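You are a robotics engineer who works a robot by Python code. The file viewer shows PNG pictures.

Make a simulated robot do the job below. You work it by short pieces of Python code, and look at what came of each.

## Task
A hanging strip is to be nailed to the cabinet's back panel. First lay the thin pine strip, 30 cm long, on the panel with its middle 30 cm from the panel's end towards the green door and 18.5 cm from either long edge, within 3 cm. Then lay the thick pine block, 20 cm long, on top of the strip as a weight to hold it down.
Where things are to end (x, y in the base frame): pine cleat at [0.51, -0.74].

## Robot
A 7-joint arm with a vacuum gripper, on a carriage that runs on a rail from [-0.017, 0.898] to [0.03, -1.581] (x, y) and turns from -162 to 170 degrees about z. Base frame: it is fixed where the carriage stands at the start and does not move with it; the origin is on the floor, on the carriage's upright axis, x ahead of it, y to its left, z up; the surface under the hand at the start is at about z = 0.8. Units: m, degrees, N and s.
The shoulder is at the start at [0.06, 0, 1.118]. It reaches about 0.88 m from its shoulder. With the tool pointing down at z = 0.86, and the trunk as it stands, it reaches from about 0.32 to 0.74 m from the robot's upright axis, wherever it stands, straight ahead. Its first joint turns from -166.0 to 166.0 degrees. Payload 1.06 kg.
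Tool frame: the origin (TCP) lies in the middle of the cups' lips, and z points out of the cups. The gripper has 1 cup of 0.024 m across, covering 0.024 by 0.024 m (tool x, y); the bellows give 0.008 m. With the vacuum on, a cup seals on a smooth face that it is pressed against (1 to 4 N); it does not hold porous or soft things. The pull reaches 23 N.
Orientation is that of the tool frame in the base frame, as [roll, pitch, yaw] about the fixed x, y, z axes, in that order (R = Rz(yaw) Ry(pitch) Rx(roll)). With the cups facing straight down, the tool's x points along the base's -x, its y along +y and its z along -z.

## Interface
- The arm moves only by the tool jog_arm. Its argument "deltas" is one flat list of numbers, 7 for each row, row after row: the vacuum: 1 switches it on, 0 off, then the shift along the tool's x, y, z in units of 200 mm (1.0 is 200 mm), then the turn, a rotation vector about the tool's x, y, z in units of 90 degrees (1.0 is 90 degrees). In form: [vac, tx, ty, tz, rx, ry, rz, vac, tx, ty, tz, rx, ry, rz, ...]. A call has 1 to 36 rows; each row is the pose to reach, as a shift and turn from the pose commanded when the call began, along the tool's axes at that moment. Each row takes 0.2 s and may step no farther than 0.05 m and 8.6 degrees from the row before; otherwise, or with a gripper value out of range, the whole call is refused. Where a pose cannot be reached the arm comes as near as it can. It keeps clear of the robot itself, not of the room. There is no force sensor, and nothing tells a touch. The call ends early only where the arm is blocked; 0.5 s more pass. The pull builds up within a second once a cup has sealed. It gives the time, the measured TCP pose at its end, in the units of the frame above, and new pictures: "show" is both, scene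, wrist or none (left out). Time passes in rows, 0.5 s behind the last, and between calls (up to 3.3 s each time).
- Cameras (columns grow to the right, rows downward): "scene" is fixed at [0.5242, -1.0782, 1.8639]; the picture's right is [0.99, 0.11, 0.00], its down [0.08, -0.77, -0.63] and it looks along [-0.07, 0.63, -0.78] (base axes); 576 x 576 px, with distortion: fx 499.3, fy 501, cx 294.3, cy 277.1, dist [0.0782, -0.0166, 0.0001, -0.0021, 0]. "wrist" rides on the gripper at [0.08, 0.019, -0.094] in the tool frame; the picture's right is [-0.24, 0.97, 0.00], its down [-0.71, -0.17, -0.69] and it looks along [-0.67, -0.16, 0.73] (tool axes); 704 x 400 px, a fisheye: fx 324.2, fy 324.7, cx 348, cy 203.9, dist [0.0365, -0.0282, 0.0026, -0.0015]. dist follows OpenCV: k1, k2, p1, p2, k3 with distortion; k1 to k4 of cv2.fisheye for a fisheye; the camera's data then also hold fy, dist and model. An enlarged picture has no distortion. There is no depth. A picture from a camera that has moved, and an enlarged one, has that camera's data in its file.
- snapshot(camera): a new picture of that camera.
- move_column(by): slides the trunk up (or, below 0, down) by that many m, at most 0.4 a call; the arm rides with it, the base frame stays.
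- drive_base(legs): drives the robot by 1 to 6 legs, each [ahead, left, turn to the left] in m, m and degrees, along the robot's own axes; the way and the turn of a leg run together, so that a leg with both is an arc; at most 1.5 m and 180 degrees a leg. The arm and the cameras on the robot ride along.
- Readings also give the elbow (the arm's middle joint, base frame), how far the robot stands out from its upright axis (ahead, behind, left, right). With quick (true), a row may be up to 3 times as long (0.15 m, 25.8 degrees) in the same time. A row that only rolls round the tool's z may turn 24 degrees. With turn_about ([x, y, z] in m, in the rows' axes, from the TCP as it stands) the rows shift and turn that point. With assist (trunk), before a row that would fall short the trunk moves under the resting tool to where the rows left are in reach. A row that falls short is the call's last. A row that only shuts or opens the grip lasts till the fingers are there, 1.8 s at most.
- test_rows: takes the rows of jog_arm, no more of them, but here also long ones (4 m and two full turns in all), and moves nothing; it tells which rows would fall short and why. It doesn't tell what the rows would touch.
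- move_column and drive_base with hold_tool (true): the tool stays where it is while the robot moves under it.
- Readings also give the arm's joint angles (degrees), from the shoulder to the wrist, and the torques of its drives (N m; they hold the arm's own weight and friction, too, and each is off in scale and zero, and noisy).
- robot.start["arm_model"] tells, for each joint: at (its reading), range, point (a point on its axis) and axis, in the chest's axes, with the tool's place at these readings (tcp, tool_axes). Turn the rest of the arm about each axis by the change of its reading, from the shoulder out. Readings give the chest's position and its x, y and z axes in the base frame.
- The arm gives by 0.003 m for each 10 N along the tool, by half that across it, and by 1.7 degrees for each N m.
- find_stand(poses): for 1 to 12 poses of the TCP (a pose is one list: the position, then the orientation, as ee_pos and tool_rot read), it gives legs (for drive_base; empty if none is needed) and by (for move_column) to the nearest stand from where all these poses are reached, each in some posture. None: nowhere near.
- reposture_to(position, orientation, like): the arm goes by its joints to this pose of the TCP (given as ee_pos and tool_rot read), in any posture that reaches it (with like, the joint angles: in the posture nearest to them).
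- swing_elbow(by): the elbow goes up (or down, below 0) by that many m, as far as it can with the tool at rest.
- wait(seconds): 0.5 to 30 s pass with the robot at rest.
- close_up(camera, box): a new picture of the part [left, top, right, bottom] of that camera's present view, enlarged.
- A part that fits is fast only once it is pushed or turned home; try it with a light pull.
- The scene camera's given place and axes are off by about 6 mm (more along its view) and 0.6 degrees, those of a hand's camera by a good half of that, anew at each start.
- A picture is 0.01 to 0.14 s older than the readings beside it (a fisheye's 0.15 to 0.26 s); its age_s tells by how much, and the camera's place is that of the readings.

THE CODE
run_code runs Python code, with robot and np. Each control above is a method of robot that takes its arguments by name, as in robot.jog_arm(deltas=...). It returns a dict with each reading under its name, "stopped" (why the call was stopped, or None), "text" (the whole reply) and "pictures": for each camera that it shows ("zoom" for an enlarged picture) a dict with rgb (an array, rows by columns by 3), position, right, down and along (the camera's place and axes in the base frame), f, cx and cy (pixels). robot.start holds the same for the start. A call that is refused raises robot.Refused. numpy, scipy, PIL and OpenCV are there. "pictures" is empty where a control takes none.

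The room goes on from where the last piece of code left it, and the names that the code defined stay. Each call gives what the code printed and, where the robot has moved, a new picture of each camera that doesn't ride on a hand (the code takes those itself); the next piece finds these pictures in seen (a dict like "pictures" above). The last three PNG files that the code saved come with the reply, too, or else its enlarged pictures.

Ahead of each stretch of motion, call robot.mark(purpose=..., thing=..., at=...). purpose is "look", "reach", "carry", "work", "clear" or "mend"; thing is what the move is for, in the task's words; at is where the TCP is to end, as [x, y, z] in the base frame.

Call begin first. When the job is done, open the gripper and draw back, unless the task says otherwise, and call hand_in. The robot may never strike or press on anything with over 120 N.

Request:
begin()

```text
The code runs in /workdir/runs/start0.
clock: 0.0
ee_pos: [0.2206, -0.2257, 1.2636]
tool_rot: [180.0, 0.0, -179.9]
joint angles: [52.2, -18.8, -1.9, 111.9, -0.6, 86.8, -53.9]
joint torques: [0.05, -3.98, -0.51, -8.82, 0.01, 0.01, -0.04]
elbow: [0.0133, 0.054, 1.4459]
trunk travel left (down, up): [-0.525, 0.065]
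robot x, y, heading: [-0.0009, -0.0005, -0.0]
stands out: [0.273, 0.223, 1.111, 1.794]
chest position: [0.0003, 0.0004, 1.1175]
chest axes: [[1.0, 0.0, 0.0], [0.0, 1.0, 0.0], [0.0, 0.0, 1.0]]
at 0 s; pictures: scene
```

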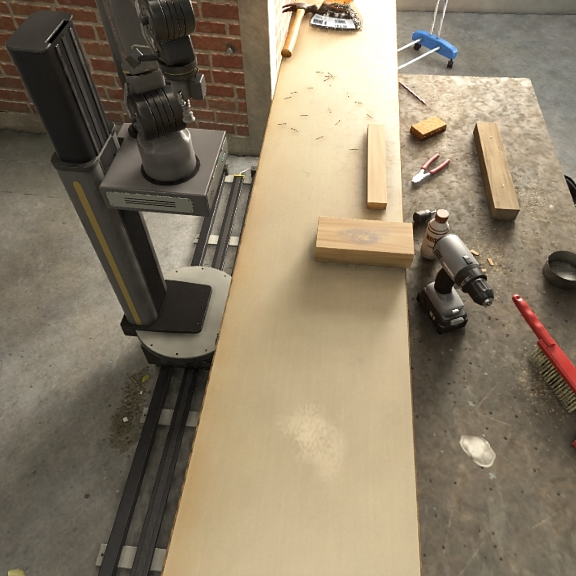

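```python
import pprint
from PIL import Image
s=robot.start
for k,v in s.items():
    if k not in('pictures',): print(k, ':', v)
for k,p in s['pictures'].items():
    print(k,{a:b for a,b in p.items() if a!='rgb'})
r=robot.snapshot(camera='wrist')
p=r['pictures']['wrist']; print({a:b for a,b in p.items() if a!='rgb'})
Image.fromarray(p['rgb']).save('w0.png')
w0=p
r=robot.snapshot(camera='scene'); sc0=r['pictures']['scene']
Image.fromarray(sc0['rgb']).resize((1152,1152),Image.LANCZOS).save('s0.png')
```

```text
stopped : None
text : clock: 0.0
ee_pos: [0.2206, -0.2257, 1.2636]
tool_rot: [180.0, 0.0, -179.9]
joint angles: [52.2, -18.8, -1.9, 111.9, -0.6, 86.8, -53.9]
joint torques: [0.05, -3.98, -0.51, -8.82, 0.01, 0.01, -0.04]
elbow: [0.0133, 0.054, 1.4459]
trunk travel left (down, up): [-0.525, 0.065]
robot x, y, heading: [-0.0009, -0.0005, -0.0]
stands out: [0.273, 0.223, 1.111, 1.794]
chest position: [0.0003, 0.0004, 1.1175]
chest axes: [[1.0, 0.0, 0.0], [0.0, 1.0, 0.0], [0.0, 0.0, 1.0]]
clock : 0.0
ee_pos : [0.2206, -0.2257, 1.2636]
tool_rot : [180.0, 0.0, -179.9]
joint angles : [52.2, -18.8, -1.9, 111.9, -0.6, 86.8, -53.9]
joint torques : [0.05, -3.98, -0.51, -8.82, 0.01, 0.01, -0.04]
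elbow : [0.0133, 0.054, 1.4459]
trunk travel left (down, up) : [-0.525, 0.065]
robot x, y, heading : [-0.0009, -0.0005, -0.0]
stands out : [0.273, 0.223, 1.111, 1.794]
chest position : [0.0003, 0.0004, 1.1175]
chest axes : [[1.0, 0.0, 0.0], [0.0, 1.0, 0.0], [0.0, 0.0, 1.0]]
arm_model : {'at': [52.18, -18.78, -1.89, 111.94, -0.61, 86.83, -53.93], 'range': [[-164.0, 164.0], [-84.0, 118.0], [-147.0, 147.0], [2.0, 147.0], [-164.0, 164.0], [-115.0, 115.0], [-172.0, 172.0]], 'point': [[0.06, 0.0, -0.1637], [0.06, 0.0, 0.0], [0.0404, 0.0253, 0.0941], [0.0151, 0.0559, 0.3256], [0.0814, -0.0358, 0.3564], [0.2203, -0.2266, 0.3433], [0.2203, -0.2266, 0.2733]], 'axis': [[0.0, 0.0, -1.0], [0.79, 0.6132, 0.0], [-0.1974, 0.2543, 0.9468], [0.8087, 0.5882, 0.0106], [0.5878, -0.8071, -0.0553], [0.8084, 0.5887, 0.0], [0.0, 0.0, -1.0]], 'slides': [False, False, False, False, False, False, False], 'tcp': [0.2203, -0.2266, 0.1453], 'tool_axes': [[-1.0, 0.0, 0.0], [0.0, 1.0, 0.0], [0.0, 0.0, -1.0]]}
scene {'position': array([ 0.5242, -1.0782,  1.8639]), 'right': array([0.9942, 0.1075, 0.    ]), 'down': array([ 0.0835, -0.7725, -0.6296]), 'along': array([-0.0676,  0.6259, -0.777 ]), 'f': 499.3, 'cx': 294.3, 'cy': 277.1, 'fy': 501.0, 'dist': array([ 0.0782, -0.0166,  0.0001, -0.0021,  0.    ]), 'model': 'radial', 'age_s': 0.045}
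wrist {'position': array([ 0.1421, -0.207 ,  1.3568]), 'right': array([ 2.345e-01,  9.721e-01, -4.000e-04]), 'down': array([ 0.7087, -0.1708,  0.6846]), 'along': array([ 0.6654, -0.1608, -0.7289]), 'f': 324.2, 'cx': 348.0, 'cy': 203.9, 'fy': 324.7, 'dist': array([ 0.0365, -0.0282,  0.0026, -0.0015]), 'model': 'fisheye', 'age_s': 0.241}
{'position': array([ 0.1421, -0.207 ,  1.3568]), 'right': array([ 2.345e-01,  9.721e-01, -4.000e-04]), 'down': array([ 0.7087, -0.1708,  0.6846]), 'along': array([ 0.6654, -0.1608, -0.7289]), 'f': 324.2, 'cx': 348.0, 'cy': 203.9, 'fy': 324.7, 'dist': array([ 0.0365, -0.0282,  0.0026, -0.0015]), 'model': 'fisheye', 'age_s': 0.241}
at 0 s; pictures: w0.png, s0.png
```

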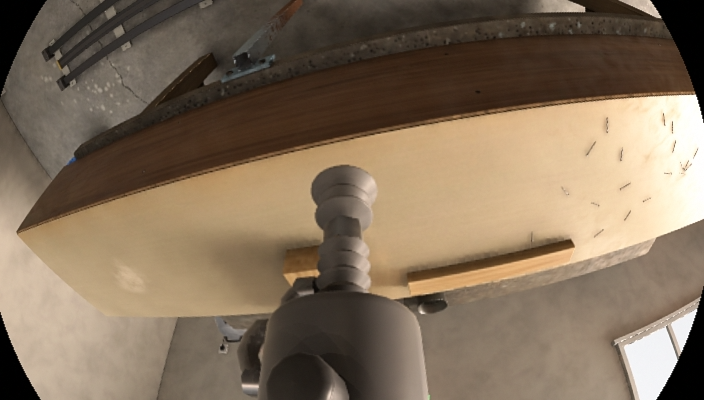

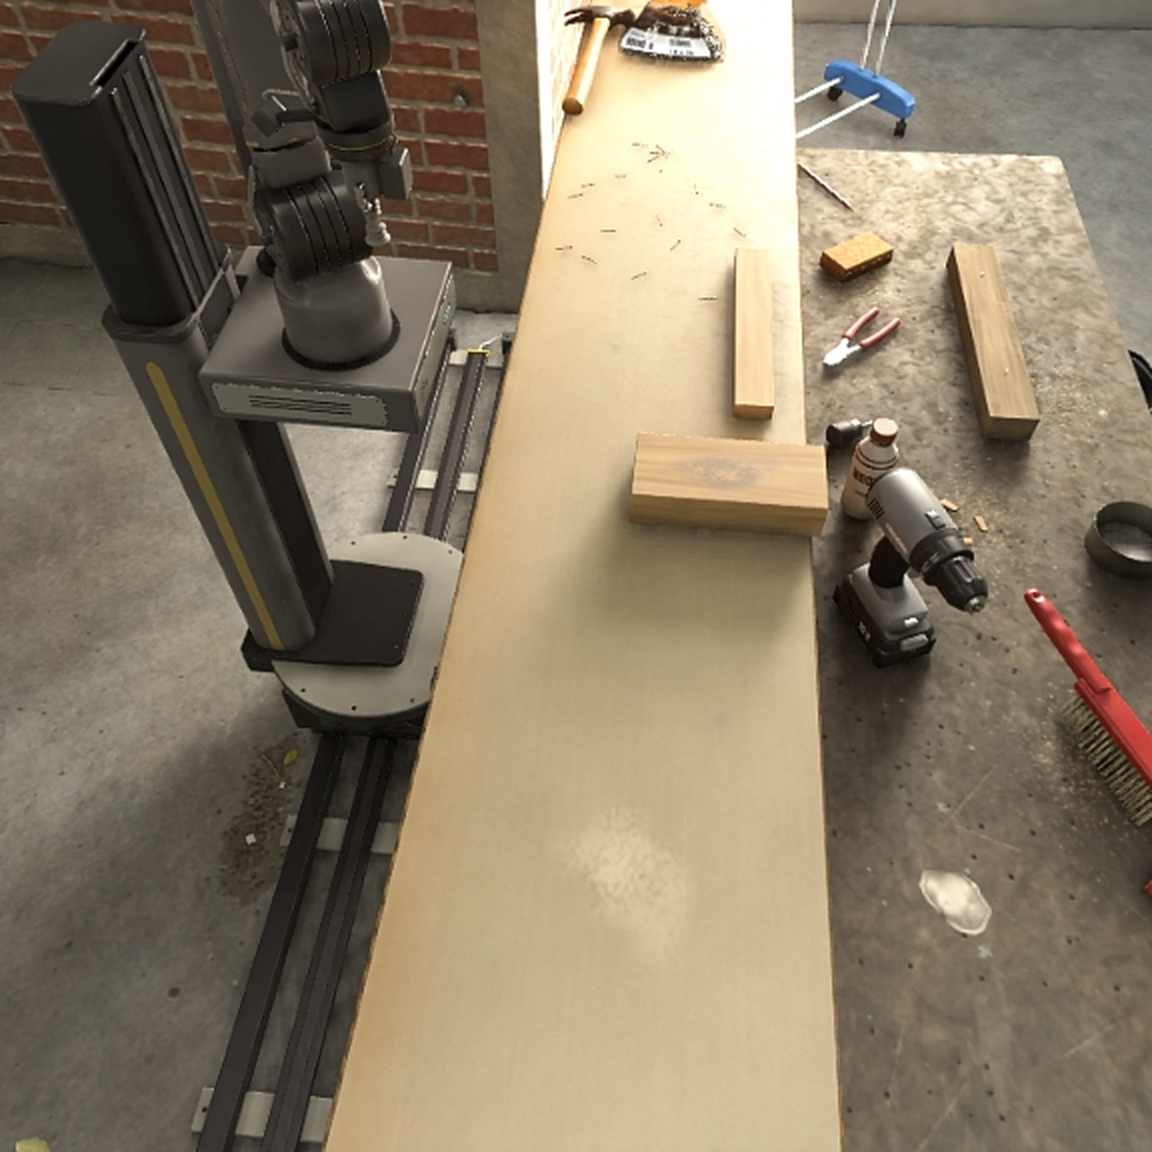

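```python
import cv2
def zoom(cam,box,name):
    r=robot.close_up(camera=cam,box=box); p=r['pictures']['zoom']
    Image.fromarray(p['rgb']).save(name); print(name,p['rgb'].shape,{a:b for a,b in p.items() if a!='rgb'}); return p
z1=zoom('scene',[300,170,430,300],'z1.png')
z2=zoom('scene',[325,110,435,220],'z2.png')
z3=zoom('wrist',[390,200,600,330],'z3.png')
```

```text
z1.png (576, 576, 3) {'position': array([ 0.5242, -1.0782,  1.8639]), 'right': array([0.9942, 0.1075, 0.    ]), 'down': array([ 0.0835, -0.7725, -0.6296]), 'along': array([-0.0676,  0.6259, -0.777 ]), 'f': 2221.1, 'cx': -25.3, 'cy': 473.7, 'age_s': 0.045}
z2.png (576, 576, 3) {'position': array([ 0.5242, -1.0782,  1.8639]), 'right': array([0.9942, 0.1075, 0.    ]), 'down': array([ 0.0835, -0.7725, -0.6296]), 'along': array([-0.0676,  0.6259, -0.777 ]), 'f': 2628.5, 'cx': -161.1, 'cy': 871.6, 'age_s': 0.045}
z3.png (704, 704, 3) {'position': array([ 0.1421, -0.207 ,  1.3568]), 'right': array([ 2.345e-01,  9.721e-01, -4.000e-04]), 'down': array([ 0.7087, -0.1708,  0.6846]), 'along': array([ 0.6654, -0.1608, -0.7289]), 'f': 777.4, 'cx': -101.2, 'cy': 156.5, 'age_s': 0.241}
at 0 s; pictures: z1.png, z2.png, z3.png
```

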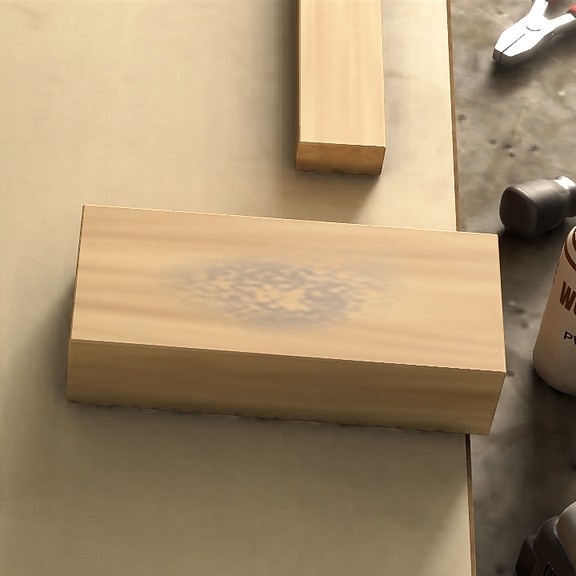

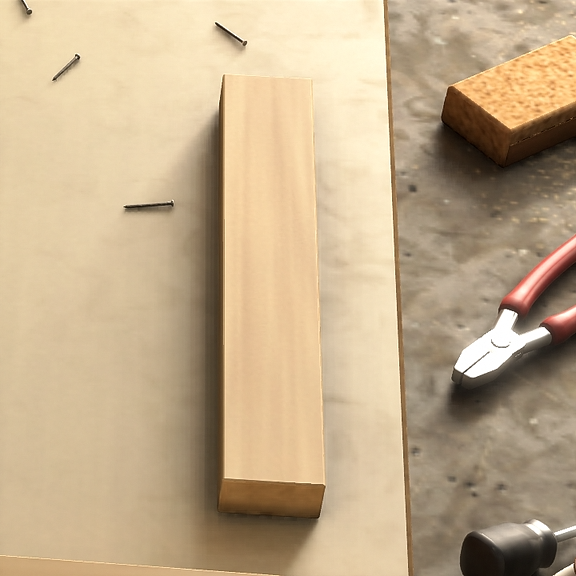

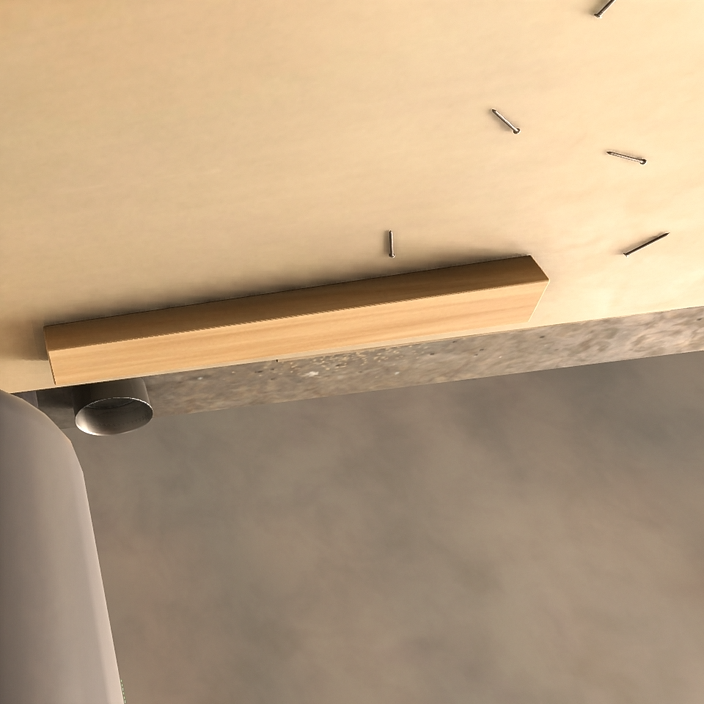

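```python
def ray(p,u,v):
    if 'dist' in p and p.get('model')=='fisheye':
        K=np.array([[p['f'],0,p['cx']],[0,p['fy'],p['cy']],[0,0,1]])
        xd=(u-p['cx'])/p['f']; yd=(v-p['cy'])/p['fy']; td=np.hypot(xd,yd); t=td; k=p['dist']
        for _ in range(30):
            t=td/(1+k[0]*t**2+k[1]*t**4+k[2]*t**6+k[3]*t**8)
        d=np.array([np.sin(t)*xd/td,np.sin(t)*yd/td,np.cos(t)])
    elif 'dist' in p:
        K=np.array([[p['f'],0,p['cx']],[0,p['fy'],p['cy']],[0,0,1]])
        x,y=cv2.undistortPoints(np.array([[[u,v]]],float),K,np.array(p['dist']))[0,0]; d=np.array([x,y,1])
    else:
        d=np.array([(u-p['cx'])/p['f'],(v-p['cy'])/p['f'],1])
    w=d[0]*p['right']+d[1]*p['down']+d[2]*p['along']; return np.array(p['position']),w/np.linalg.norm(w)
def atz(p,u,v,z):
    o,d=ray(p,u,v); return o+d*(z-o[2])/d[2]
def tri(*obs):
    A=np.zeros((3,3));b=np.zeros(3);R=[ray(*o) for o in obs]
    for o,d in R:
        M=np.eye(3)-np.outer(d,d);A+=M;b+=M@o
    x=np.linalg.solve(A,b); return x,[round(float(np.linalg.norm(np.cross(x-o,d))),4) for o,d in R]
def proj(p,X):
    X=np.array(X,float)-p['position']; c=np.array([X@p['right'],X@p['down'],X@p['along']])
    if p.get('model')=='fisheye':
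        r=np.hypot(c[0],c[1]); t=np.arctan2(r,c[2]);k=p['dist']; td=t*(1+k[0]*t**2+k[1]*t**4+k[2]*t**6+k[3]*t**8)
        return np.array([p['cx']+p['f']*td*c[0]/r,p['cy']+p['fy']*td*c[1]/r])
    if 'dist' in p:
        K=np.array([[p['f'],0,p['cx']],[0,p['fy'],p['cy']],[0,0,1]])
        return cv2.projectPoints(c[None],np.zeros(3),np.zeros(3),K,np.array(p['dist']))[0].ravel()
    return np.array([p['cx']+p['f']*c[0]/c[2],p['cy']+p['f']*c[1]/c[2]])
np.set_printoptions(precision=4,suppress=True)
pairs={'tFL':((224,75),(549,280)),'tFR':((312,79),(529,321)),'tNL':((224,478),(50,351)),'tNR':((325,485),(55,385)),'bNL':((219,512),(44,326)),
'n1a':((124,208),(391,231)),'n1b':((173,204),(392,256)),'n2a':((216,23),(667,234)),'n2b':((245,43),(626,253)),'n3a':((53,81),(607,152)),'n3b':((78,57),(645,161))}
for k,(a,b) in pairs.items(): print(k,*tri((z2,*a),(z3,*b)))
z4=zoom('wrist',[250,220,370,320],'z4.png')
z5=zoom('wrist',[0,130,200,330],'z5.png')
z6=zoom('wrist',[400,330,500,400],'z6.png')
```

```text
tFL [0.5932 0.0856 1.0763] [0.0073, 0.0073]
tFR [0.6378 0.0877 1.0756] [0.0074, 0.0074]
tNL [ 0.5972 -0.2113  1.0761] [0.0052, 0.0052]
tNR [ 0.6409 -0.2121  1.0763] [0.0057, 0.0057]
bNL [ 0.597  -0.2125  1.0568] [0.0054, 0.0054]
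n1a [ 0.5471 -0.003   1.0583] [0.0063, 0.0063]
n1b [0.5711 0.0015 1.059 ] [0.0065, 0.0065]
n2a [0.5901 0.1586 1.0581] [0.0078, 0.0078]
n2b [0.6055 0.1428 1.0573] [0.0079, 0.0079]
n3a [0.5067 0.098  1.0583] [0.0071, 0.0071]
n3b [0.5186 0.1203 1.0585] [0.0072, 0.0072]
z4.png (704, 704, 3) {'position': array([ 0.1421, -0.207 ,  1.3568]), 'right': array([ 0.2345,  0.9721, -0.0004]), 'down': array([ 0.7087, -0.1708,  0.6846]), 'along': array([ 0.6654, -0.1608, -0.7289]), 'f': 1784.6, 'cx': 577.9, 'cy': -34.4, 'age_s': 0.241}
z5.png (704, 704, 3) {'position': array([ 0.1421, -0.207 ,  1.3568]), 'right': array([ 0.2345,  0.9721, -0.0004]), 'down': array([ 0.7087, -0.1708,  0.6846]), 'along': array([ 0.6654, -0.1608, -0.7289]), 'f': 276.8, 'cx': 593.4, 'cy': 110.4, 'age_s': 0.241}
z6.png (704, 704, 3) {'position': array([ 0.1421, -0.207 ,  1.3568]), 'right': array([ 0.2345,  0.9721, -0.0004]), 'down': array([ 0.7087, -0.1708,  0.6846]), 'along': array([ 0.6654, -0.1608, -0.7289]), 'f': 1724.0, 'cx': -292.1, 'cy': -642.9, 'age_s': 0.241}
at 0 s; pictures: z4.png, z5.png, z6.png
```

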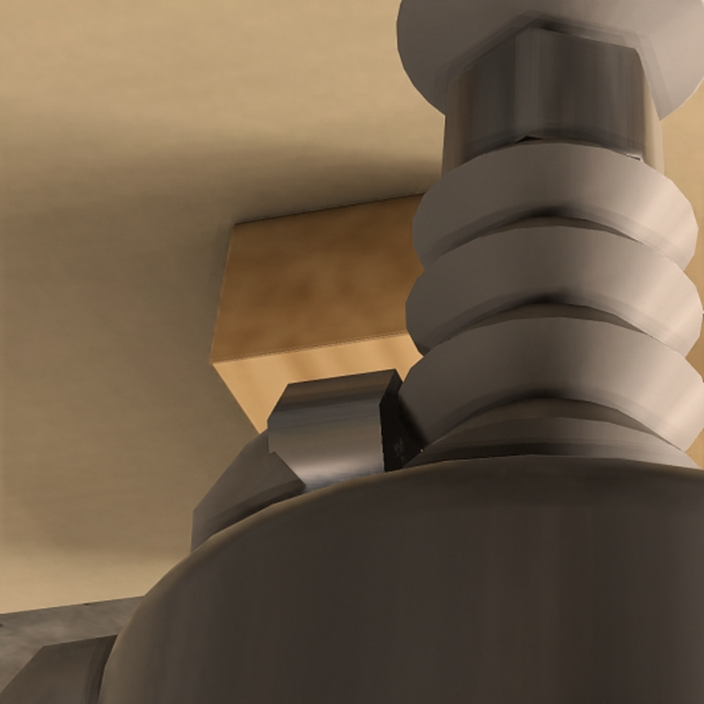

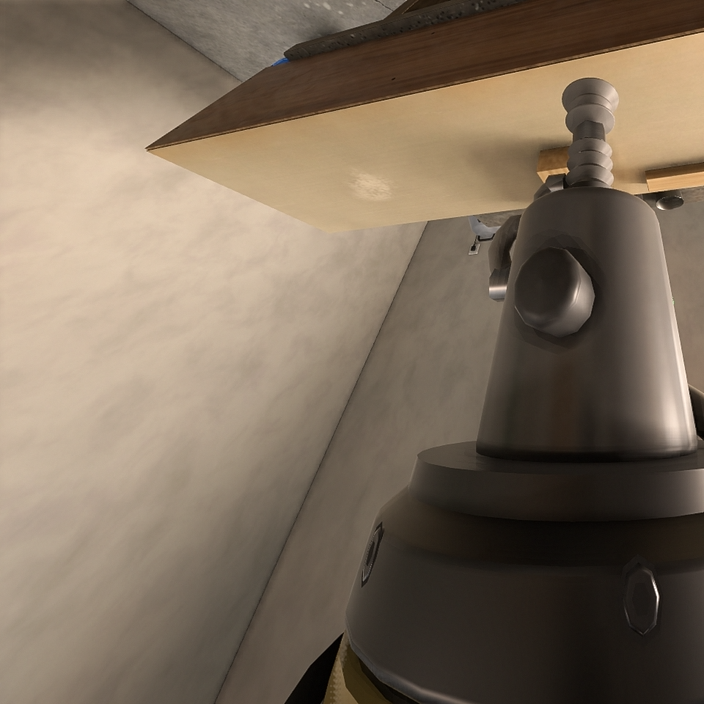

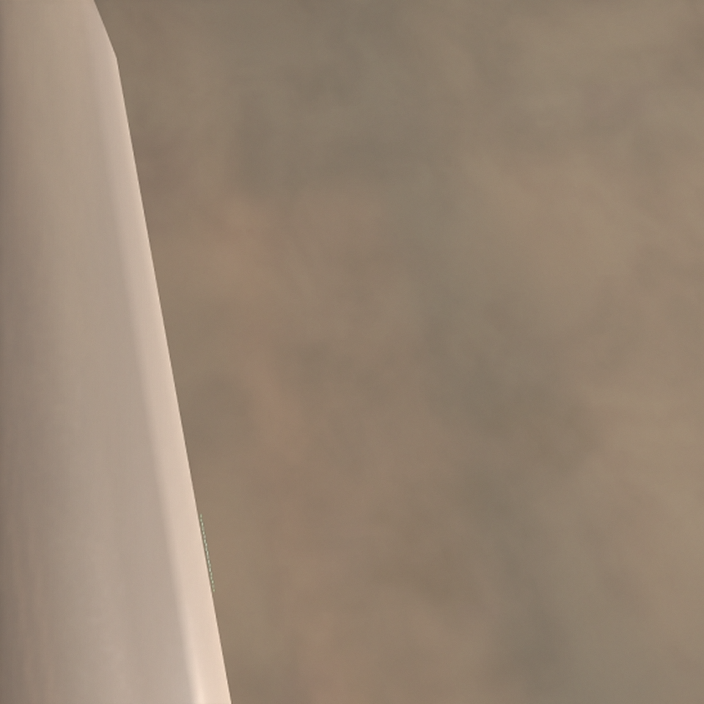

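```python
z7=zoom('scene',[140,65,236,161],'z7.png')
print(proj(z7,s['ee_pos']), proj(w0,s['ee_pos']))
z8=zoom('scene',[265,55,385,175],'z8.png')
z9=zoom('wrist',[545,95,704,254],'z9.png')
```

```text
z7.png (576, 576, 3) {'position': array([ 0.5242, -1.0782,  1.8639]), 'right': array([0.9942, 0.1075, 0.    ]), 'down': array([ 0.0835, -0.7725, -0.6296]), 'along': array([-0.0676,  0.6259, -0.777 ]), 'f': 3027.0, 'cx': 923.3, 'cy': 1266.2, 'age_s': 0.045}
[299.8421 358.7018] [348.7031 190.7844]
z8.png (576, 576, 3) {'position': array([ 0.5242, -1.0782,  1.8639]), 'right': array([0.9942, 0.1075, 0.    ]), 'down': array([ 0.0835, -0.7725, -0.6296]), 'along': array([-0.0676,  0.6259, -0.777 ]), 'f': 2407.7, 'cx': 140.4, 'cy': 1058.2, 'age_s': 0.045}
z9.png (704, 704, 3) {'position': array([ 0.1421, -0.207 ,  1.3568]), 'right': array([ 0.2345,  0.9721, -0.0004]), 'down': array([ 0.7087, -0.1708,  0.6846]), 'along': array([ 0.6654, -0.1608, -0.7289]), 'f': 290.8, 'cx': 80.3, 'cy': 623.4, 'age_s': 0.241}
at 0 s; pictures: z7.png, z8.png, z9.png
```

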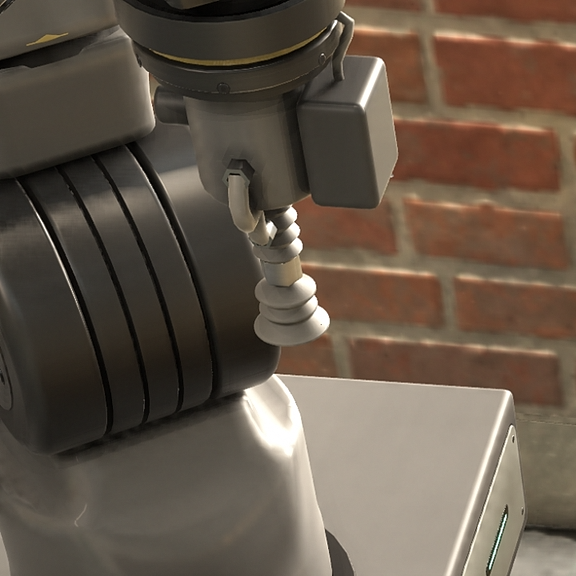

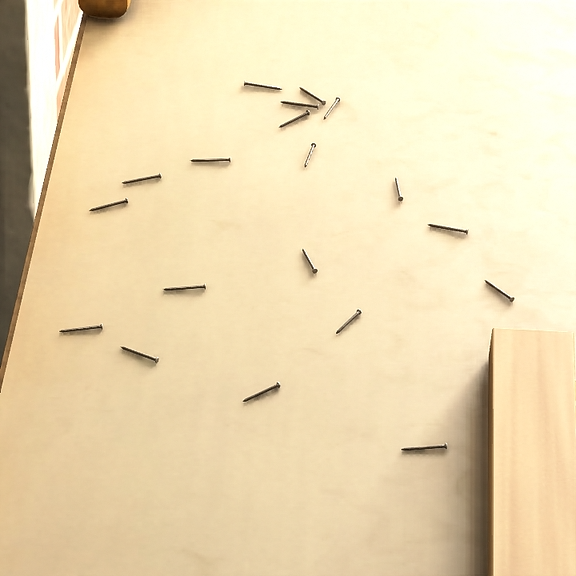

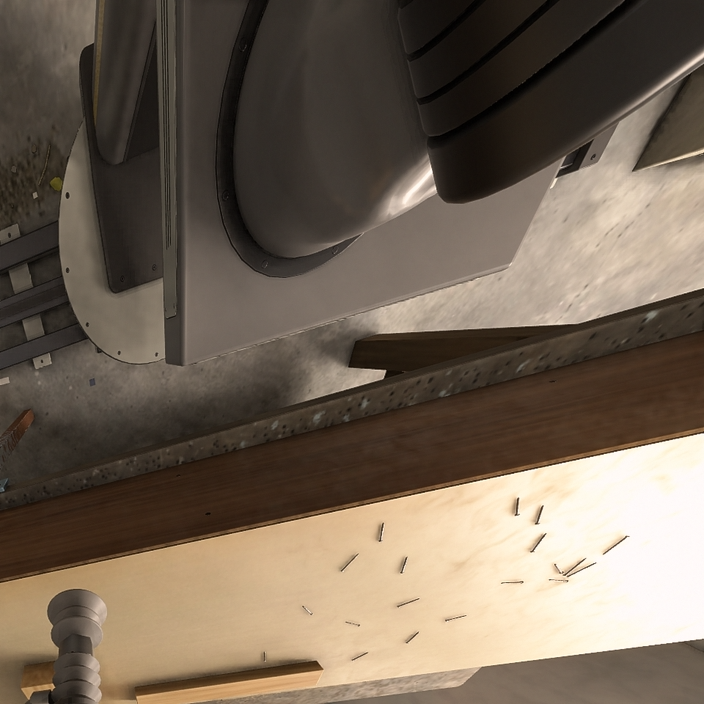

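```python
z10=zoom('wrist',[290,140,410,260],'z10.png'); print(proj(z10,s['ee_pos']))
z11=zoom('wrist',[0,215,140,335],'z11.png')
z12=zoom('scene',[140,296,440,576],'z12.png')
```

```text
z10.png (704, 704, 3) {'position': array([ 0.1421, -0.207 ,  1.3568]), 'right': array([ 0.2345,  0.9721, -0.0004]), 'down': array([ 0.7087, -0.1708,  0.6846]), 'along': array([ 0.6654, -0.1608, -0.7289]), 'f': 1860.4, 'cx': 339.8, 'cy': 375.1, 'age_s': 0.241}
[343.8366 299.9162]
z11.png (704, 704, 3) {'position': array([ 0.1421, -0.207 ,  1.3568]), 'right': array([ 0.2345,  0.9721, -0.0004]), 'down': array([ 0.7087, -0.1708,  0.6846]), 'along': array([ 0.6654, -0.1608, -0.7289]), 'f': 334.4, 'cx': 717.0, 'cy': -13.3, 'age_s': 0.241}
z12.png (576, 576, 3) {'position': array([ 0.5242, -1.0782,  1.8639]), 'right': array([0.9942, 0.1075, 0.    ]), 'down': array([ 0.0835, -0.7725, -0.6296]), 'along': array([-0.0676,  0.6259, -0.777 ]), 'f': 965.4, 'cx': 295.5, 'cy': 12.5, 'age_s': 0.045}
at 0 s; pictures: z10.png, z11.png, z12.png
```

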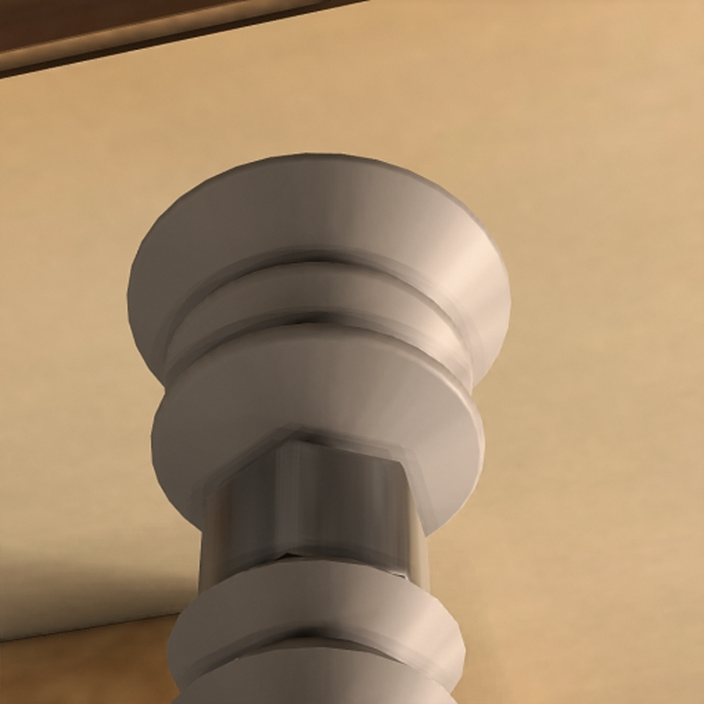

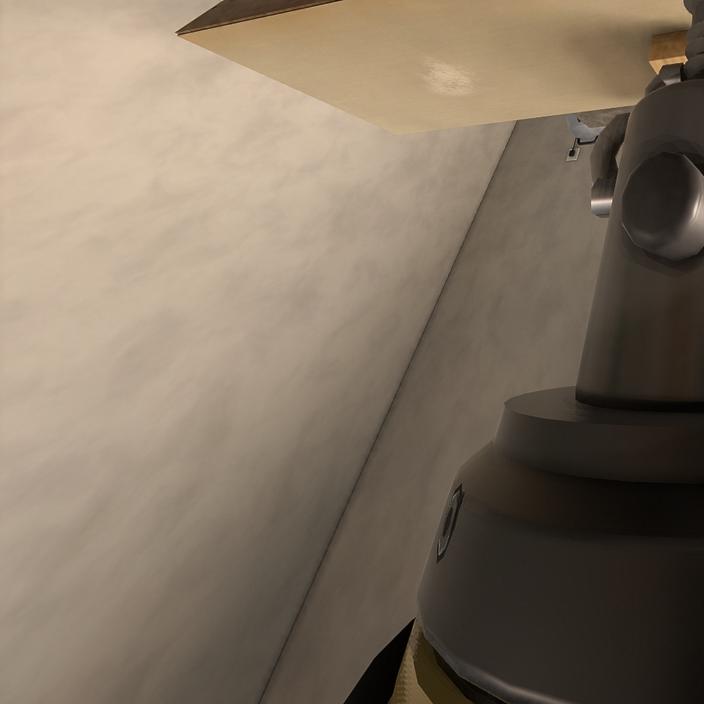

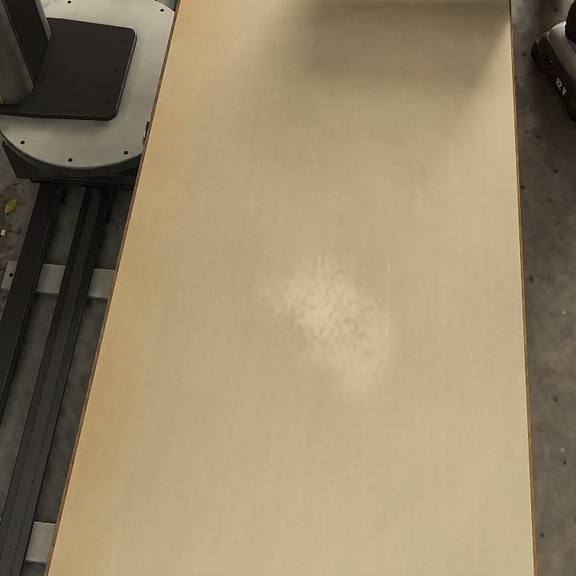

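```python
from scipy.optimize import least_squares
from scipy.spatial.transform import Rotation as Rot
def Rof(rpy): return Rot.from_euler('xyz',rpy,degrees=True).as_matrix()
R0=Rof(s['tool_rot'])
def corr(p,d,Rt=None):
    q={k:v for k,v in p.items()}
    dp=np.array(d[:3]); rv=np.array(d[3:])
    if Rt is not None: dp=Rt@dp; rv=Rt@rv
    M=Rot.from_rotvec(rv).as_matrix()
    q['position']=p['position']+dp
    for k in('right','down','along'): q[k]=M@p[k]
    return q
nails=[[(z2,124,208),(z3,391,231)],[(z2,173,204),(z3,392,256)],[(z2,216,23),(z3,667,234)],[(z2,245,43),(z3,626,253)],[(z2,53,81),(z3,607,152)],[(z2,78,57),(z3,645,161)],
[(z8,60,331),(z9,383,523)],[(z8,101,327),(z9,381,541)],[(z8,121,348),(z9,358,554)],[(z8,157,360),(z9,342,570)],[(z8,164,290),(z9,406,557)],[(z8,205,287),(z9,403,572)],
[(z8,243,401),(z3,492,109)],[(z8,278,385),(z3,517,131)],[(z8,90,210),(z9,518,498)],[(z8,127,202),(z9,517,514)],[(z8,123,183),(z9,542,506)],[(z8,160,177),(z9,538,523)],
[(z8,191,160),(z9,545,534)],[(z8,230,160),(z9,532,551)],[(z8,244,84),(z9,626,537)],[(z8,281,88),(z9,603,554)]]
# box corners: (sign along length, sign across, top?)
stripobs=[((1,1,1),z2,224,75),((1,-1,1),z2,312,79),((-1,1,1),z2,224,478),((-1,-1,1),z2,325,485),((-1,1,0),z2,219,512),((-1,-1,0),z2,319,518),
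((1,1,1),z3,549,280),((1,-1,1),z3,529,321),((-1,1,1),z3,50,351),((-1,-1,1),z3,55,385),((-1,1,0),z3,44,326),((1,1,0),z3,530,255)]
blockobs=[((-1,-1,1),z1,71,339),((-1,-1,0),z1,67,401),((-1,1,1),z1,83,205),((1,1,1),z1,498,234),((1,-1,1),z1,506,372),((1,-1,0),z1,489,434),((-1,-1,1),z4,211,362),((-1,-1,0),z4,233,225)]
def corner(b,L,zp,c):
    x,y,a,w,h=b; u=np.array([np.cos(a),np.sin(a),0]); v=np.array([-np.sin(a),np.cos(a),0])
    return np.array([x,y,zp+h*c[2]])+u*c[0]*L/2+v*c[1]*w/2
def isS(p): return abs(p['position'][2]-1.8639)<1e-3
def res(x):
    ds,dw,zp,sb,bb=x[:6],x[6:12],x[12],x[13:18],x[18:23]
    C=lambda p: corr(p,ds) if isS(p) else corr(p,dw,R0)
    r=list(ds[:3]/np.array([.005,.007,.007]))+list(ds[3:]/np.radians(.5))+list(dw[:3]/.003)+list(dw[3:]/np.radians(.3))
    for i,n in enumerate(nails):
        X=np.r_[x[23+2*i:25+2*i],zp+.001]
        for p,u,v in n: r+=list((proj(C(p),X)-[u,v])/1.5)
    for c,p,u,v in stripobs: r+=list((proj(C(p),corner(sb,.3,zp,c))-[u,v])/1.2)
    for c,p,u,v in blockobs: r+=list((proj(C(p),corner(bb,.2,zp,c))-[u,v])/1.2)
    r+=list((proj(C(z7),s['ee_pos'])-[292,325])/3); r+=list((proj(C(z10),s['ee_pos'])-[319,295])/10)
    return np.array(r)
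x0=np.r_[np.zeros(12),1.057,.617,-.06,np.pi/2,.044,.02,.58,-.34,0,.08,.05,np.concatenate([atz(*n[0],1.057)[:2] for n in nails])]
f=least_squares(res,x0,x_scale=.01); x=f.x
sd=np.sqrt(np.diag(np.linalg.inv(f.jac.T@f.jac)))
print('cost',f.cost,len(f.fun)); print('ds',x[:3],np.degrees(x[3:6]));print('dw',x[6:9],np.degrees(x[9:12]))
print('zp',x[12],sd[12]);print('strip',x[13:18],np.degrees(x[15]),sd[13:18]);print('block',x[18:23],np.degrees(x[20]),sd[18:23])
print(f.fun.round(1))
ds,dw,zp=x[:6],x[6:12],x[12]
for p,u,v in [(z12,47,575),(z12,178,2),(z12,535,575),(z12,510,2),(z2,385,2),(z2,407,574),(z8,2,390),(z8,84,20)]: print(atz(corr(p,ds),u,v,zp))
for p,u,v in [(z11,177,34),(z11,398,134),(z5,147,149),(z5,331,232),(z5,700,32),(z9,700,433)]: print(atz(corr(p,dw,R0),u,v,zp))
```

```text
cost 7.88807201424504 144
ds [-0.0008 -0.0001 -0.0062] [-0.2676 -0.1461 -0.0588]
dw [-0.0009  0.0007  0.0006] [-0.2868 -0.1528 -0.0801]
zp 1.0504619460314966 0.0012546785596171002
strip [ 0.6212 -0.0624  1.5854  0.044   0.0196] 90.83407427129035 [0.0012 0.0018 0.004  0.0004 0.0004]
block [ 0.5949 -0.3402  0.0077  0.0889  0.0442] 0.4386148126932839 [0.0011 0.0018 0.005  0.0007 0.0005]
[-0.2 -0.  -0.9 -0.5 -0.3 -0.1 -0.3  0.2  0.2 -1.  -0.5 -0.3 -0.  -0.6
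 -0.4 -0.   0.3 -0.  -0.1 -0.7  0.1  0.3  0.2 -0.1 -0.2  0.3  0.3  0.6
 -0.2 -0.4 -0.2  0.2  0.  -0.3 -0.2 -0.1  0.   0.2  0.2 -0.   0.2 -0.1
 -0.2 -0.5  0.  -0.1 -0.2 -0.1 -0.1  0.1  0.2  0.3  0.   0.1  0.1  0.
 -0.1 -0.4 -0.4 -0.  -0.3  0.2  0.2  0.4  0.4  0.2  0.  -0.5  0.1  0.1
  0.1 -0.1 -0.2 -0.4 -0.3  0.3 -0.   0.1  0.1  0.1 -0.2 -0.6 -0.5 -0.
  0.2  0.4  0.3 -0.2 -0.   0.1  0.1  0.2  0.3  0.2  0.  -0.6  0.   0.3
  0.3  0.2  0.3 -0.3 -0.4  0.5  0.   0.3  0.2 -0.1 -0.1 -0.7 -0.2 -0.3
  0.5  0.1 -0.6  0.4 -1.4  0.2  0.7 -0.   0.1  0.2  0.1 -0.2 -0.5  0.3
  0.1  0.4  0.5 -0.2 -0.6  0.2  0.4  0.1 -0.1 -0.2 -0.5  0.1  0.8 -0.2
 -0.   0.3  0.2  0. ]
[ 0.3318 -0.9775  1.0505]
[ 0.3283 -0.4336  1.0505]
[ 0.6862 -0.9394  1.0505]
[ 0.6853 -0.3947  1.0505]
[0.6837 0.1919 1.0505]
[ 0.6832 -0.2433  1.0505]
[0.3297 0.0283 1.0505]
[0.3262 0.4312 1.0505]
[ 0.3301 -1.0439  1.0505]
[ 0.68   -1.0297  1.0505]
[ 0.3292 -1.041   1.0505]
[ 0.6795 -1.024   1.0505]
[ 0.3281 -0.1174  1.0505]
[0.3269 0.3259 1.0505]
at 0 s; pictures: none, as the robot has not moved
```

```python
from scipy.spatial.transform import Slerp
from scipy.interpolate import CubicSpline
def Rdown(yaw): return Rof([180,0,yaw])
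def bez(P,n=400):
    P=np.array(P,float); t=np.linspace(0,1,n)[:,None,None]; Q=np.repeat(P[None],n,0)
    while Q.shape[1]>1: Q=Q[:,:-1]*(1-t)+Q[:,1:]*t
    return Q[:,0]
def mkrows(p0,R0_,ctrl,R1,vac,step=.042,nmin=3,rspan=(0,1),rstep=7.5):
    C=bez([p0]+list(ctrl)); d=np.r_[0,np.cumsum(np.linalg.norm(np.diff(C,axis=0),axis=1))]; L=d[-1]
    rv=Rot.from_matrix(R0_.T@R1).as_rotvec()
    for n in range(nmin,37):
        t=np.arange(0,n+1)/n
        a=.3; v=np.minimum(1,np.minimum(np.linspace(0,1,1001)/a,np.linspace(1,0,1001)/a)); S=np.cumsum(v); S=(S-S[0])/(S[-1]-S[0])
        u=np.interp(t,np.linspace(0,1,1001),S)
        P=np.stack([np.interp(u*L,d,C[:,i]) for i in range(3)],1)
        w=np.clip((u-rspan[0])/(rspan[1]-rspan[0]),0,1)
        if np.linalg.norm(np.diff(P,axis=0),axis=1).max()<=step and np.diff(w).max()*np.degrees(np.linalg.norm(rv))<=rstep: break
    rows=[]
    for i in range(1,n+1):
        vv=vac(i/n) if callable(vac) else vac
        rows+= [vv,*(R0_.T@(P[i]-p0)/.2),*(rv*w[i]/(np.pi/2))]
    return [float(q) for q in rows]
def show(r):
    print({k:r[k] for k in('stopped','clock','ee_pos','tool_rot','joint angles','joint torques','elbow','robot x, y, heading','chest position') if k in r})
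cp=np.array(s['ee_pos']); cR=Rof(s['tool_rot'])
hov=np.array([.621,-.0624,1.125])
rows=mkrows(cp,cR,[[.45,-.13,1.26],[.615,-.065,1.22],hov],Rdown(180),0)
print(len(rows)//7); print(robot.test_rows(deltas=rows)['text'])
print(robot.find_stand(poses=[[.621,-.0624,1.065,180,0,180],[.621,-.0624,1.18,180,0,180]])['text'])
print(robot.find_stand(poses=[[.595,-.34,1.09,180,0,90],[.595,-.34,1.17,180,0,90],[.508,-.74,1.065,180,0,90],[.508,-.74,1.18,180,0,90]])['text'])
```

```text
17
every row is in reach
legs: []
by: 0.0
legs: [[0.0086, -0.4569, 0.0]]
by: 0.0
at 0 s; pictures: scene
```

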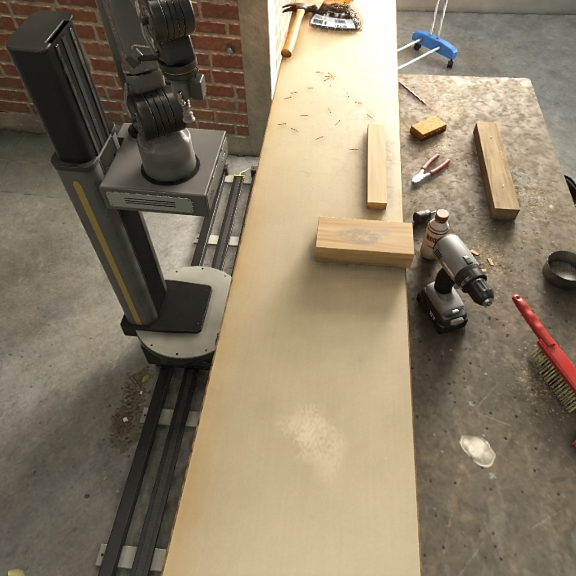

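```python
robot.mark(purpose='reach',thing='thin pine strip',at=[.621,-.062,1.068])
r=robot.jog_arm(deltas=rows,show='both'); show(r)
cp=hov.copy(); cR=Rdown(180)
r1=r; w1=robot.snapshot(camera='wrist')['pictures']['wrist']; R1=Rof(r['tool_rot'])
Image.fromarray(w1['rgb']).resize((1408,800),Image.LANCZOS).save('w1.png')
sb=x[13:18]; bb=x[18:23]
for c in [(1,1,1),(1,-1,1),(-1,1,1),(-1,-1,1),(1,1,0),(-1,1,0)]: print(c,2*proj(corr(w1,dw,R1),corner(sb,.3,zp,c)))
y1=zoom('scene',[325,60,475,210],'y1.png')
```

```text
{'stopped': None, 'clock': 3.9, 'ee_pos': [0.6219, -0.0657, 1.1248], 'tool_rot': [180.0, 0.0, -179.9], 'joint angles': [20.2, 36.3, 22.5, 69.0, -13.4, 77.2, 1.3], 'joint torques': [-0.06, -20.98, 1.13, -8.22, 0.0, -0.03, -0.01], 'elbow': [0.274, -0.0619, 1.3643], 'robot x, y, heading': [-0.0009, -0.0005, -0.0], 'chest position': [0.0003, 0.0004, 1.1173]}
(1, 1, 1) [1215.4868   87.8999]
(1, -1, 1) [1197.3516  225.1906]
(-1, 1, 1) [222.9668 314.2284]
(-1, -1, 1) [294.8494 410.5515]
(1, 1, 0) [1175.7017   65.6341]
(-1, 1, 0) [250.9584 280.4451]
y1.png (576, 576, 3) {'position': array([ 0.5242, -1.0782,  1.8639]), 'right': array([0.9942, 0.1075, 0.    ]), 'down': array([ 0.0835, -0.7725, -0.6296]), 'along': array([-0.0676,  0.6259, -0.777 ]), 'f': 1934.6, 'cx': -118.3, 'cy': 829.9, 'age_s': 0.026}
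at 4 s; pictures: scene, w1.png, y1.png
```

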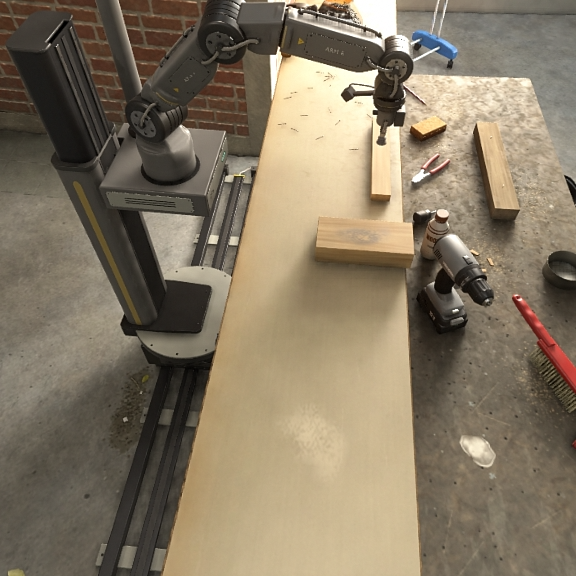

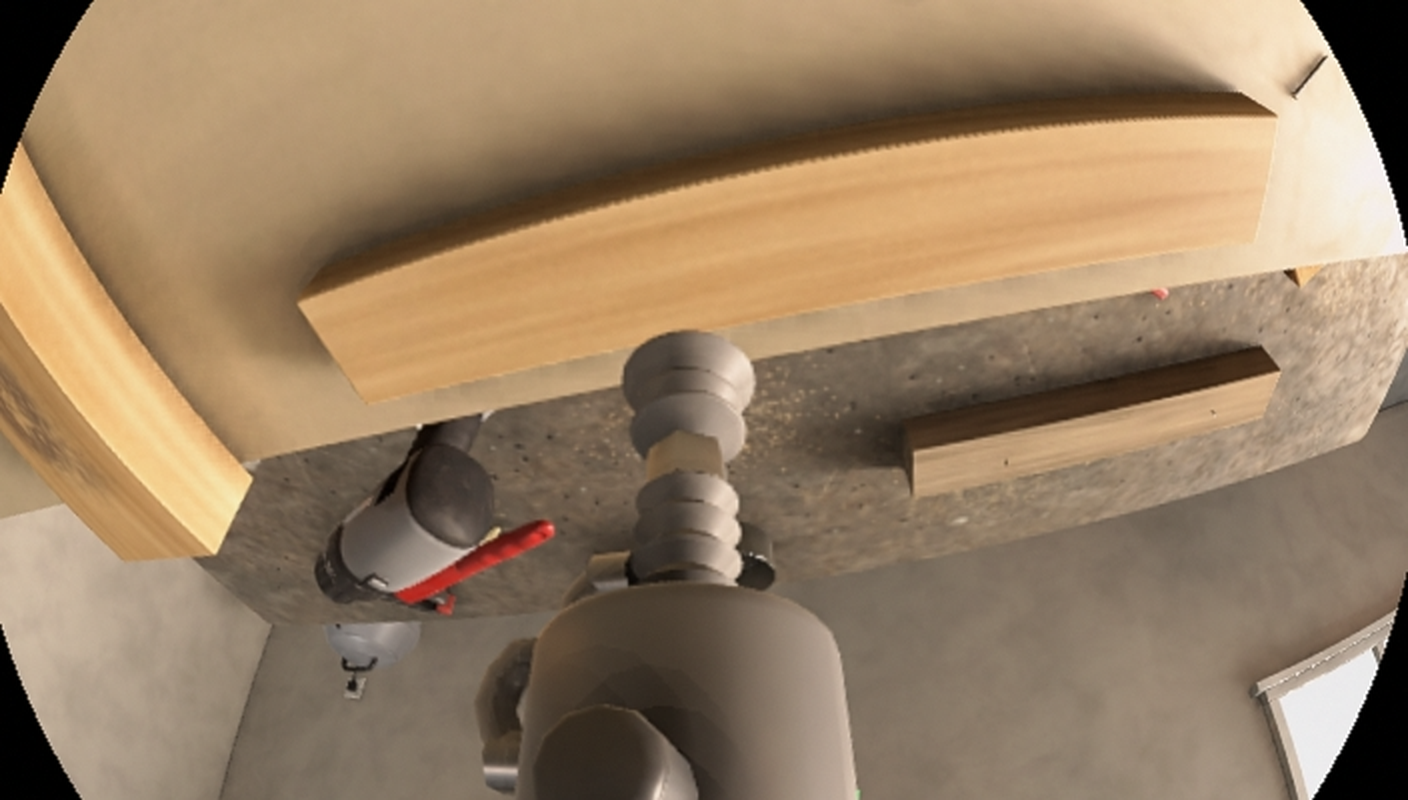

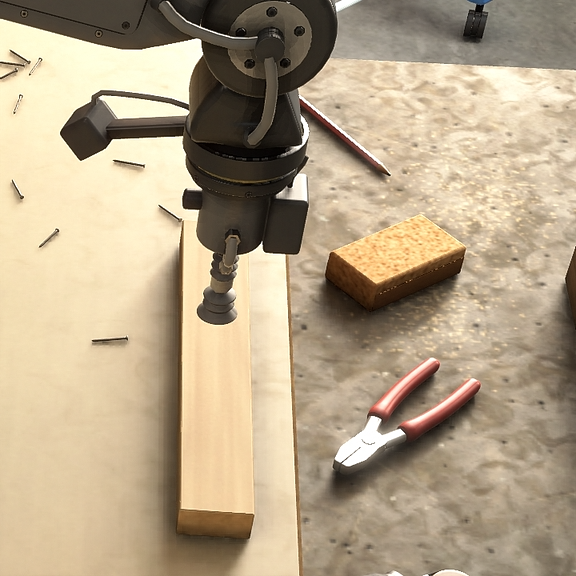

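```python
y2=zoom('scene',[325,110,435,220],'y2.png')
y3=zoom('scene',[300,170,430,300],'y3.png')
Cw=corr(w1,dw,R1)
for u,v in [(1276,115),(1255,241),(299,303),(367,403)]: print(atz(Cw,u/2-.25,v/2-.25,zp+.0196))
for u,v in [(183,220),(180,509),(254,514)]: print(atz(corr(y1,ds),u,v,zp+.0196))
print('nail',2*proj(Cw,np.r_[x[27:29],zp]),2*proj(Cw,np.r_[x[29:31],zp]))
for c in [(1,1,1),(1,-1,1),(1,1,0)]: print(c,2*proj(Cw,corner(bb,.2,zp,c)))
print(proj(corr(y1,ds),r1['ee_pos']))
```

```text
y2.png (576, 576, 3) {'position': array([ 0.5242, -1.0782,  1.8639]), 'right': array([0.9942, 0.1075, 0.    ]), 'down': array([ 0.0835, -0.7725, -0.6296]), 'along': array([-0.0676,  0.6259, -0.777 ]), 'f': 2628.5, 'cx': -161.1, 'cy': 871.6, 'age_s': 0.026}
y3.png (576, 576, 3) {'position': array([ 0.5242, -1.0782,  1.8639]), 'right': array([0.9942, 0.1075, 0.    ]), 'down': array([ 0.0835, -0.7725, -0.6296]), 'along': array([-0.0676,  0.6259, -0.777 ]), 'f': 2221.1, 'cx': -25.3, 'cy': 473.7, 'age_s': 0.026}
[0.605  0.1146 1.0701]
[0.6492 0.1161 1.0701]
[ 0.6071 -0.1806  1.0701]
[ 0.6493 -0.1806  1.0701]
[0.609  0.1163 1.0701]
[ 0.61   -0.1841  1.0701]
[ 0.6543 -0.1838  1.0701]
nail [1323.1739   65.6196] [1291.2428  103.6394]
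(1, 1, 1) [216.2763 561.3809]
(1, -1, 1) [125.6347 568.0485]
(1, 1, 0) [252.8168 485.4639]
[212.3343 314.7456]
at 4 s; pictures: y2.png, y3.png
```

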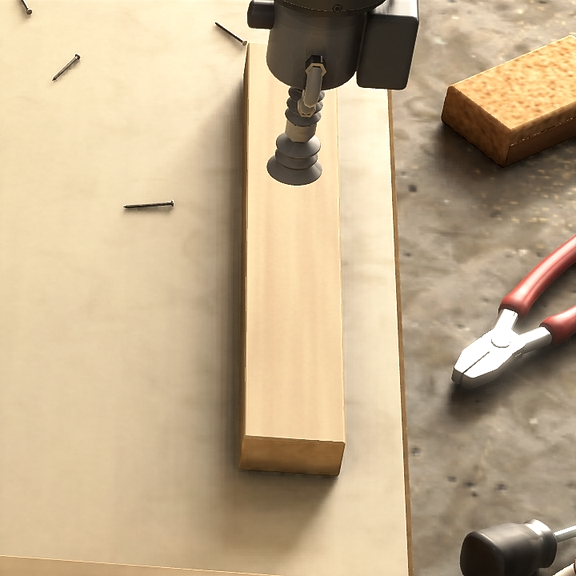

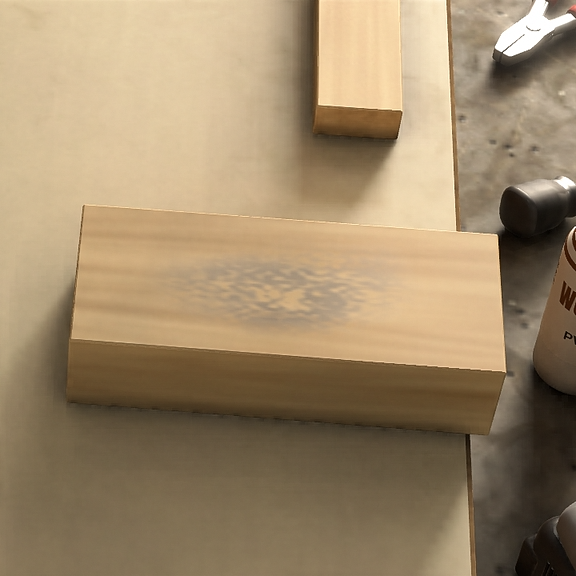

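```python
h=lambda u,v:(u/2-.25,v/2-.25)
strip2=[((1,1,1),y2,247,42),((-1,1,1),y2,245,435),((-1,-1,1),y2,345,442),((-1,1,0),y2,240,469),((-1,-1,0),y2,339,475)]
strip2w=[((1,1,1),1276,115),((1,-1,1),1255,241),((-1,1,1),299,303),((-1,-1,1),367,403),((1,1,0),1241,93),((-1,1,0),322,269)]
blockw=[((1,1,1),216,554),((1,-1,1),124,561),((1,1,0),252,478)]
n0=len(x)
def res2(X):
    xx=X[:n0]; r=list(res(xx)); ds,dw,zp=xx[:6],xx[6:12],xx[12]
    s2=np.r_[X[n0:n0+3],xx[16:18]]; e=X[n0+3:n0+9]
    r+=list(e[:3]/.001)+list(e[3:]/np.radians(.15))
    Cw=corr(corr(w1,dw,R1),e)
    for c,p,u,v in strip2: r+=list((proj(corr(p,ds),corner(s2,.3,zp,c))-[u,v])/1.2)
    for c,u,v in strip2w: r+=list((proj(Cw,corner(s2,.3,zp,c))-h(u,v))/1.)
    for c,u,v in blockw: r+=list((proj(Cw,corner(xx[18:23],.2,zp,c))-h(u,v))/1.)
    r+=list((proj(Cw,np.r_[xx[27:29],zp+.001])-h(1326,57))/1.);r+=list((proj(Cw,np.r_[xx[29:31],zp+.001])-h(1295,96))/1.)
    r+=list((proj(corr(y2,ds),np.array(r1['ee_pos'])+e[:3])-[294.5,169])/2)
    return np.array(r)
f2=least_squares(res2,np.r_[x,.63,-.033,np.pi/2,np.zeros(6)],x_scale=.01); X=f2.x
sd=np.sqrt(np.diag(np.linalg.inv(f2.jac.T@f2.jac)))
print('cost',f2.cost); print('ds',X[:3],np.degrees(X[3:6]));print('dw',X[6:9],np.degrees(X[9:12]))
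print('zp',X[12],sd[12]);print('strip',X[n0:n0+2],np.degrees(X[n0+2]),X[16:18],sd[n0:n0+3]);print('block',X[18:23],np.degrees(X[20])); print('e',X[n0+3:n0+6],np.degrees(X[n0+6:]))
print(f2.fun[140:].round(1))
```

```text
cost 14.885377598331639
ds [ 0.0014  0.0012 -0.007 ] [-0.287  -0.0541  0.0517]
dw [-0.0011  0.0005  0.0006] [-0.2897 -0.0193 -0.2   ]
zp 1.0497704206682736 0.0009559764660380134
strip [ 0.6303 -0.033 ] 90.48626440284053 [0.0439 0.0194] [0.0009 0.0011 0.003 ]
block [ 0.5945 -0.3394  0.0086  0.0889  0.0442] 0.493915764225358
e [0.0015 0.0001 0.0008] [-0.1227 -0.1179  0.0341]
[ 0.1  0.1  0.2  0.2  1.5  0.1  0.8 -0.8 -0.8  0.2  0.4  0.8  0.2  0.5
  0.1  0.2  0.  -0.7 -0.3 -0.1  1.   0.4 -0.1 -0.6 -0.9 -0.4  0.4  0.9
 -0.6 -0.4  0.7 -0.4 -0.4  0.2  0.3  0.4  0.2  0.4 -0.4  0.6 -0.5  0.2
 -0.2  0.3]
at 4 s; pictures: none, as the robot has not moved
```

```python
ds,dw,zp=X[:6],X[6:12],X[12]; bb=X[18:23]
cp=np.array([.6217,-.0650,1.1248]); cR=Rdown(180)
g=np.array([.6297,-.033,1.064])
rows=mkrows(cp,cR,[[g[0],g[1],1.115],[g[0],g[1],1.10],g],cR,lambda t:1 if t>.6 else 0,step=.018)
rows+=rows[-7:]*2
print(len(rows)//7)
robot.mark(purpose='reach',thing='thin pine strip',at=g.tolist())
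r=robot.jog_arm(deltas=rows,show='both'); show(r); print(r['text']); cp=g.copy(); r2=r
w2=robot.snapshot(camera='wrist')['pictures']['wrist']
Image.fromarray(w2['rgb']).resize((1408,800),Image.LANCZOS).save('w2.png')
y4=zoom('scene',[325,110,435,220],'y4.png')
```

```text
9
{'stopped': None, 'clock': 5.8, 'ee_pos': [0.6289, -0.0329, 1.0681], 'tool_rot': [-179.9, 0.3, 179.9], 'joint angles': [16.7, 39.4, 21.6, 73.4, -14.5, 69.7, 5.5], 'joint torques': [-1.51, 2.27, -0.59, 5.63, 0.32, 0.0, 0.0], 'elbow': [0.2914, -0.0546, 1.3537], 'robot x, y, heading': [-0.0009, -0.0005, -0.0], 'chest position': [-0.0009, -0.0002, 1.1183]}
clock: 5.8
ee_pos: [0.6289, -0.0329, 1.0681]
tool_rot: [-179.9, 0.3, 179.9]
joint angles: [16.7, 39.4, 21.6, 73.4, -14.5, 69.7, 5.5]
joint torques: [-1.51, 2.27, -0.59, 5.63, 0.32, 0.0, 0.0]
elbow: [0.2914, -0.0546, 1.3537]
joints allow a turn about the tool's z of: [190.0, -200.0]
trunk travel left (down, up): [-0.525, 0.065]
robot x, y, heading: [-0.0009, -0.0005, -0.0]
stands out: [0.67, 0.223, 1.111, 1.793]
chest position: [-0.0009, -0.0002, 1.1183]
chest axes: [[1.0, -0.0001, 0.0006], [0.0001, 1.0, 0.0002], [-0.0006, -0.0002, 1.0]]
y4.png (576, 576, 3) {'position': array([ 0.5242, -1.0782,  1.8639]), 'right': array([0.9942, 0.1075, 0.    ]), 'down': array([ 0.0835, -0.7725, -0.6296]), 'along': array([-0.0676,  0.6259, -0.777 ]), 'f': 2628.5, 'cx': -161.1, 'cy': 871.6, 'age_s': 0.042}
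at 6 s; pictures: scene, w2.png, y4.png
```

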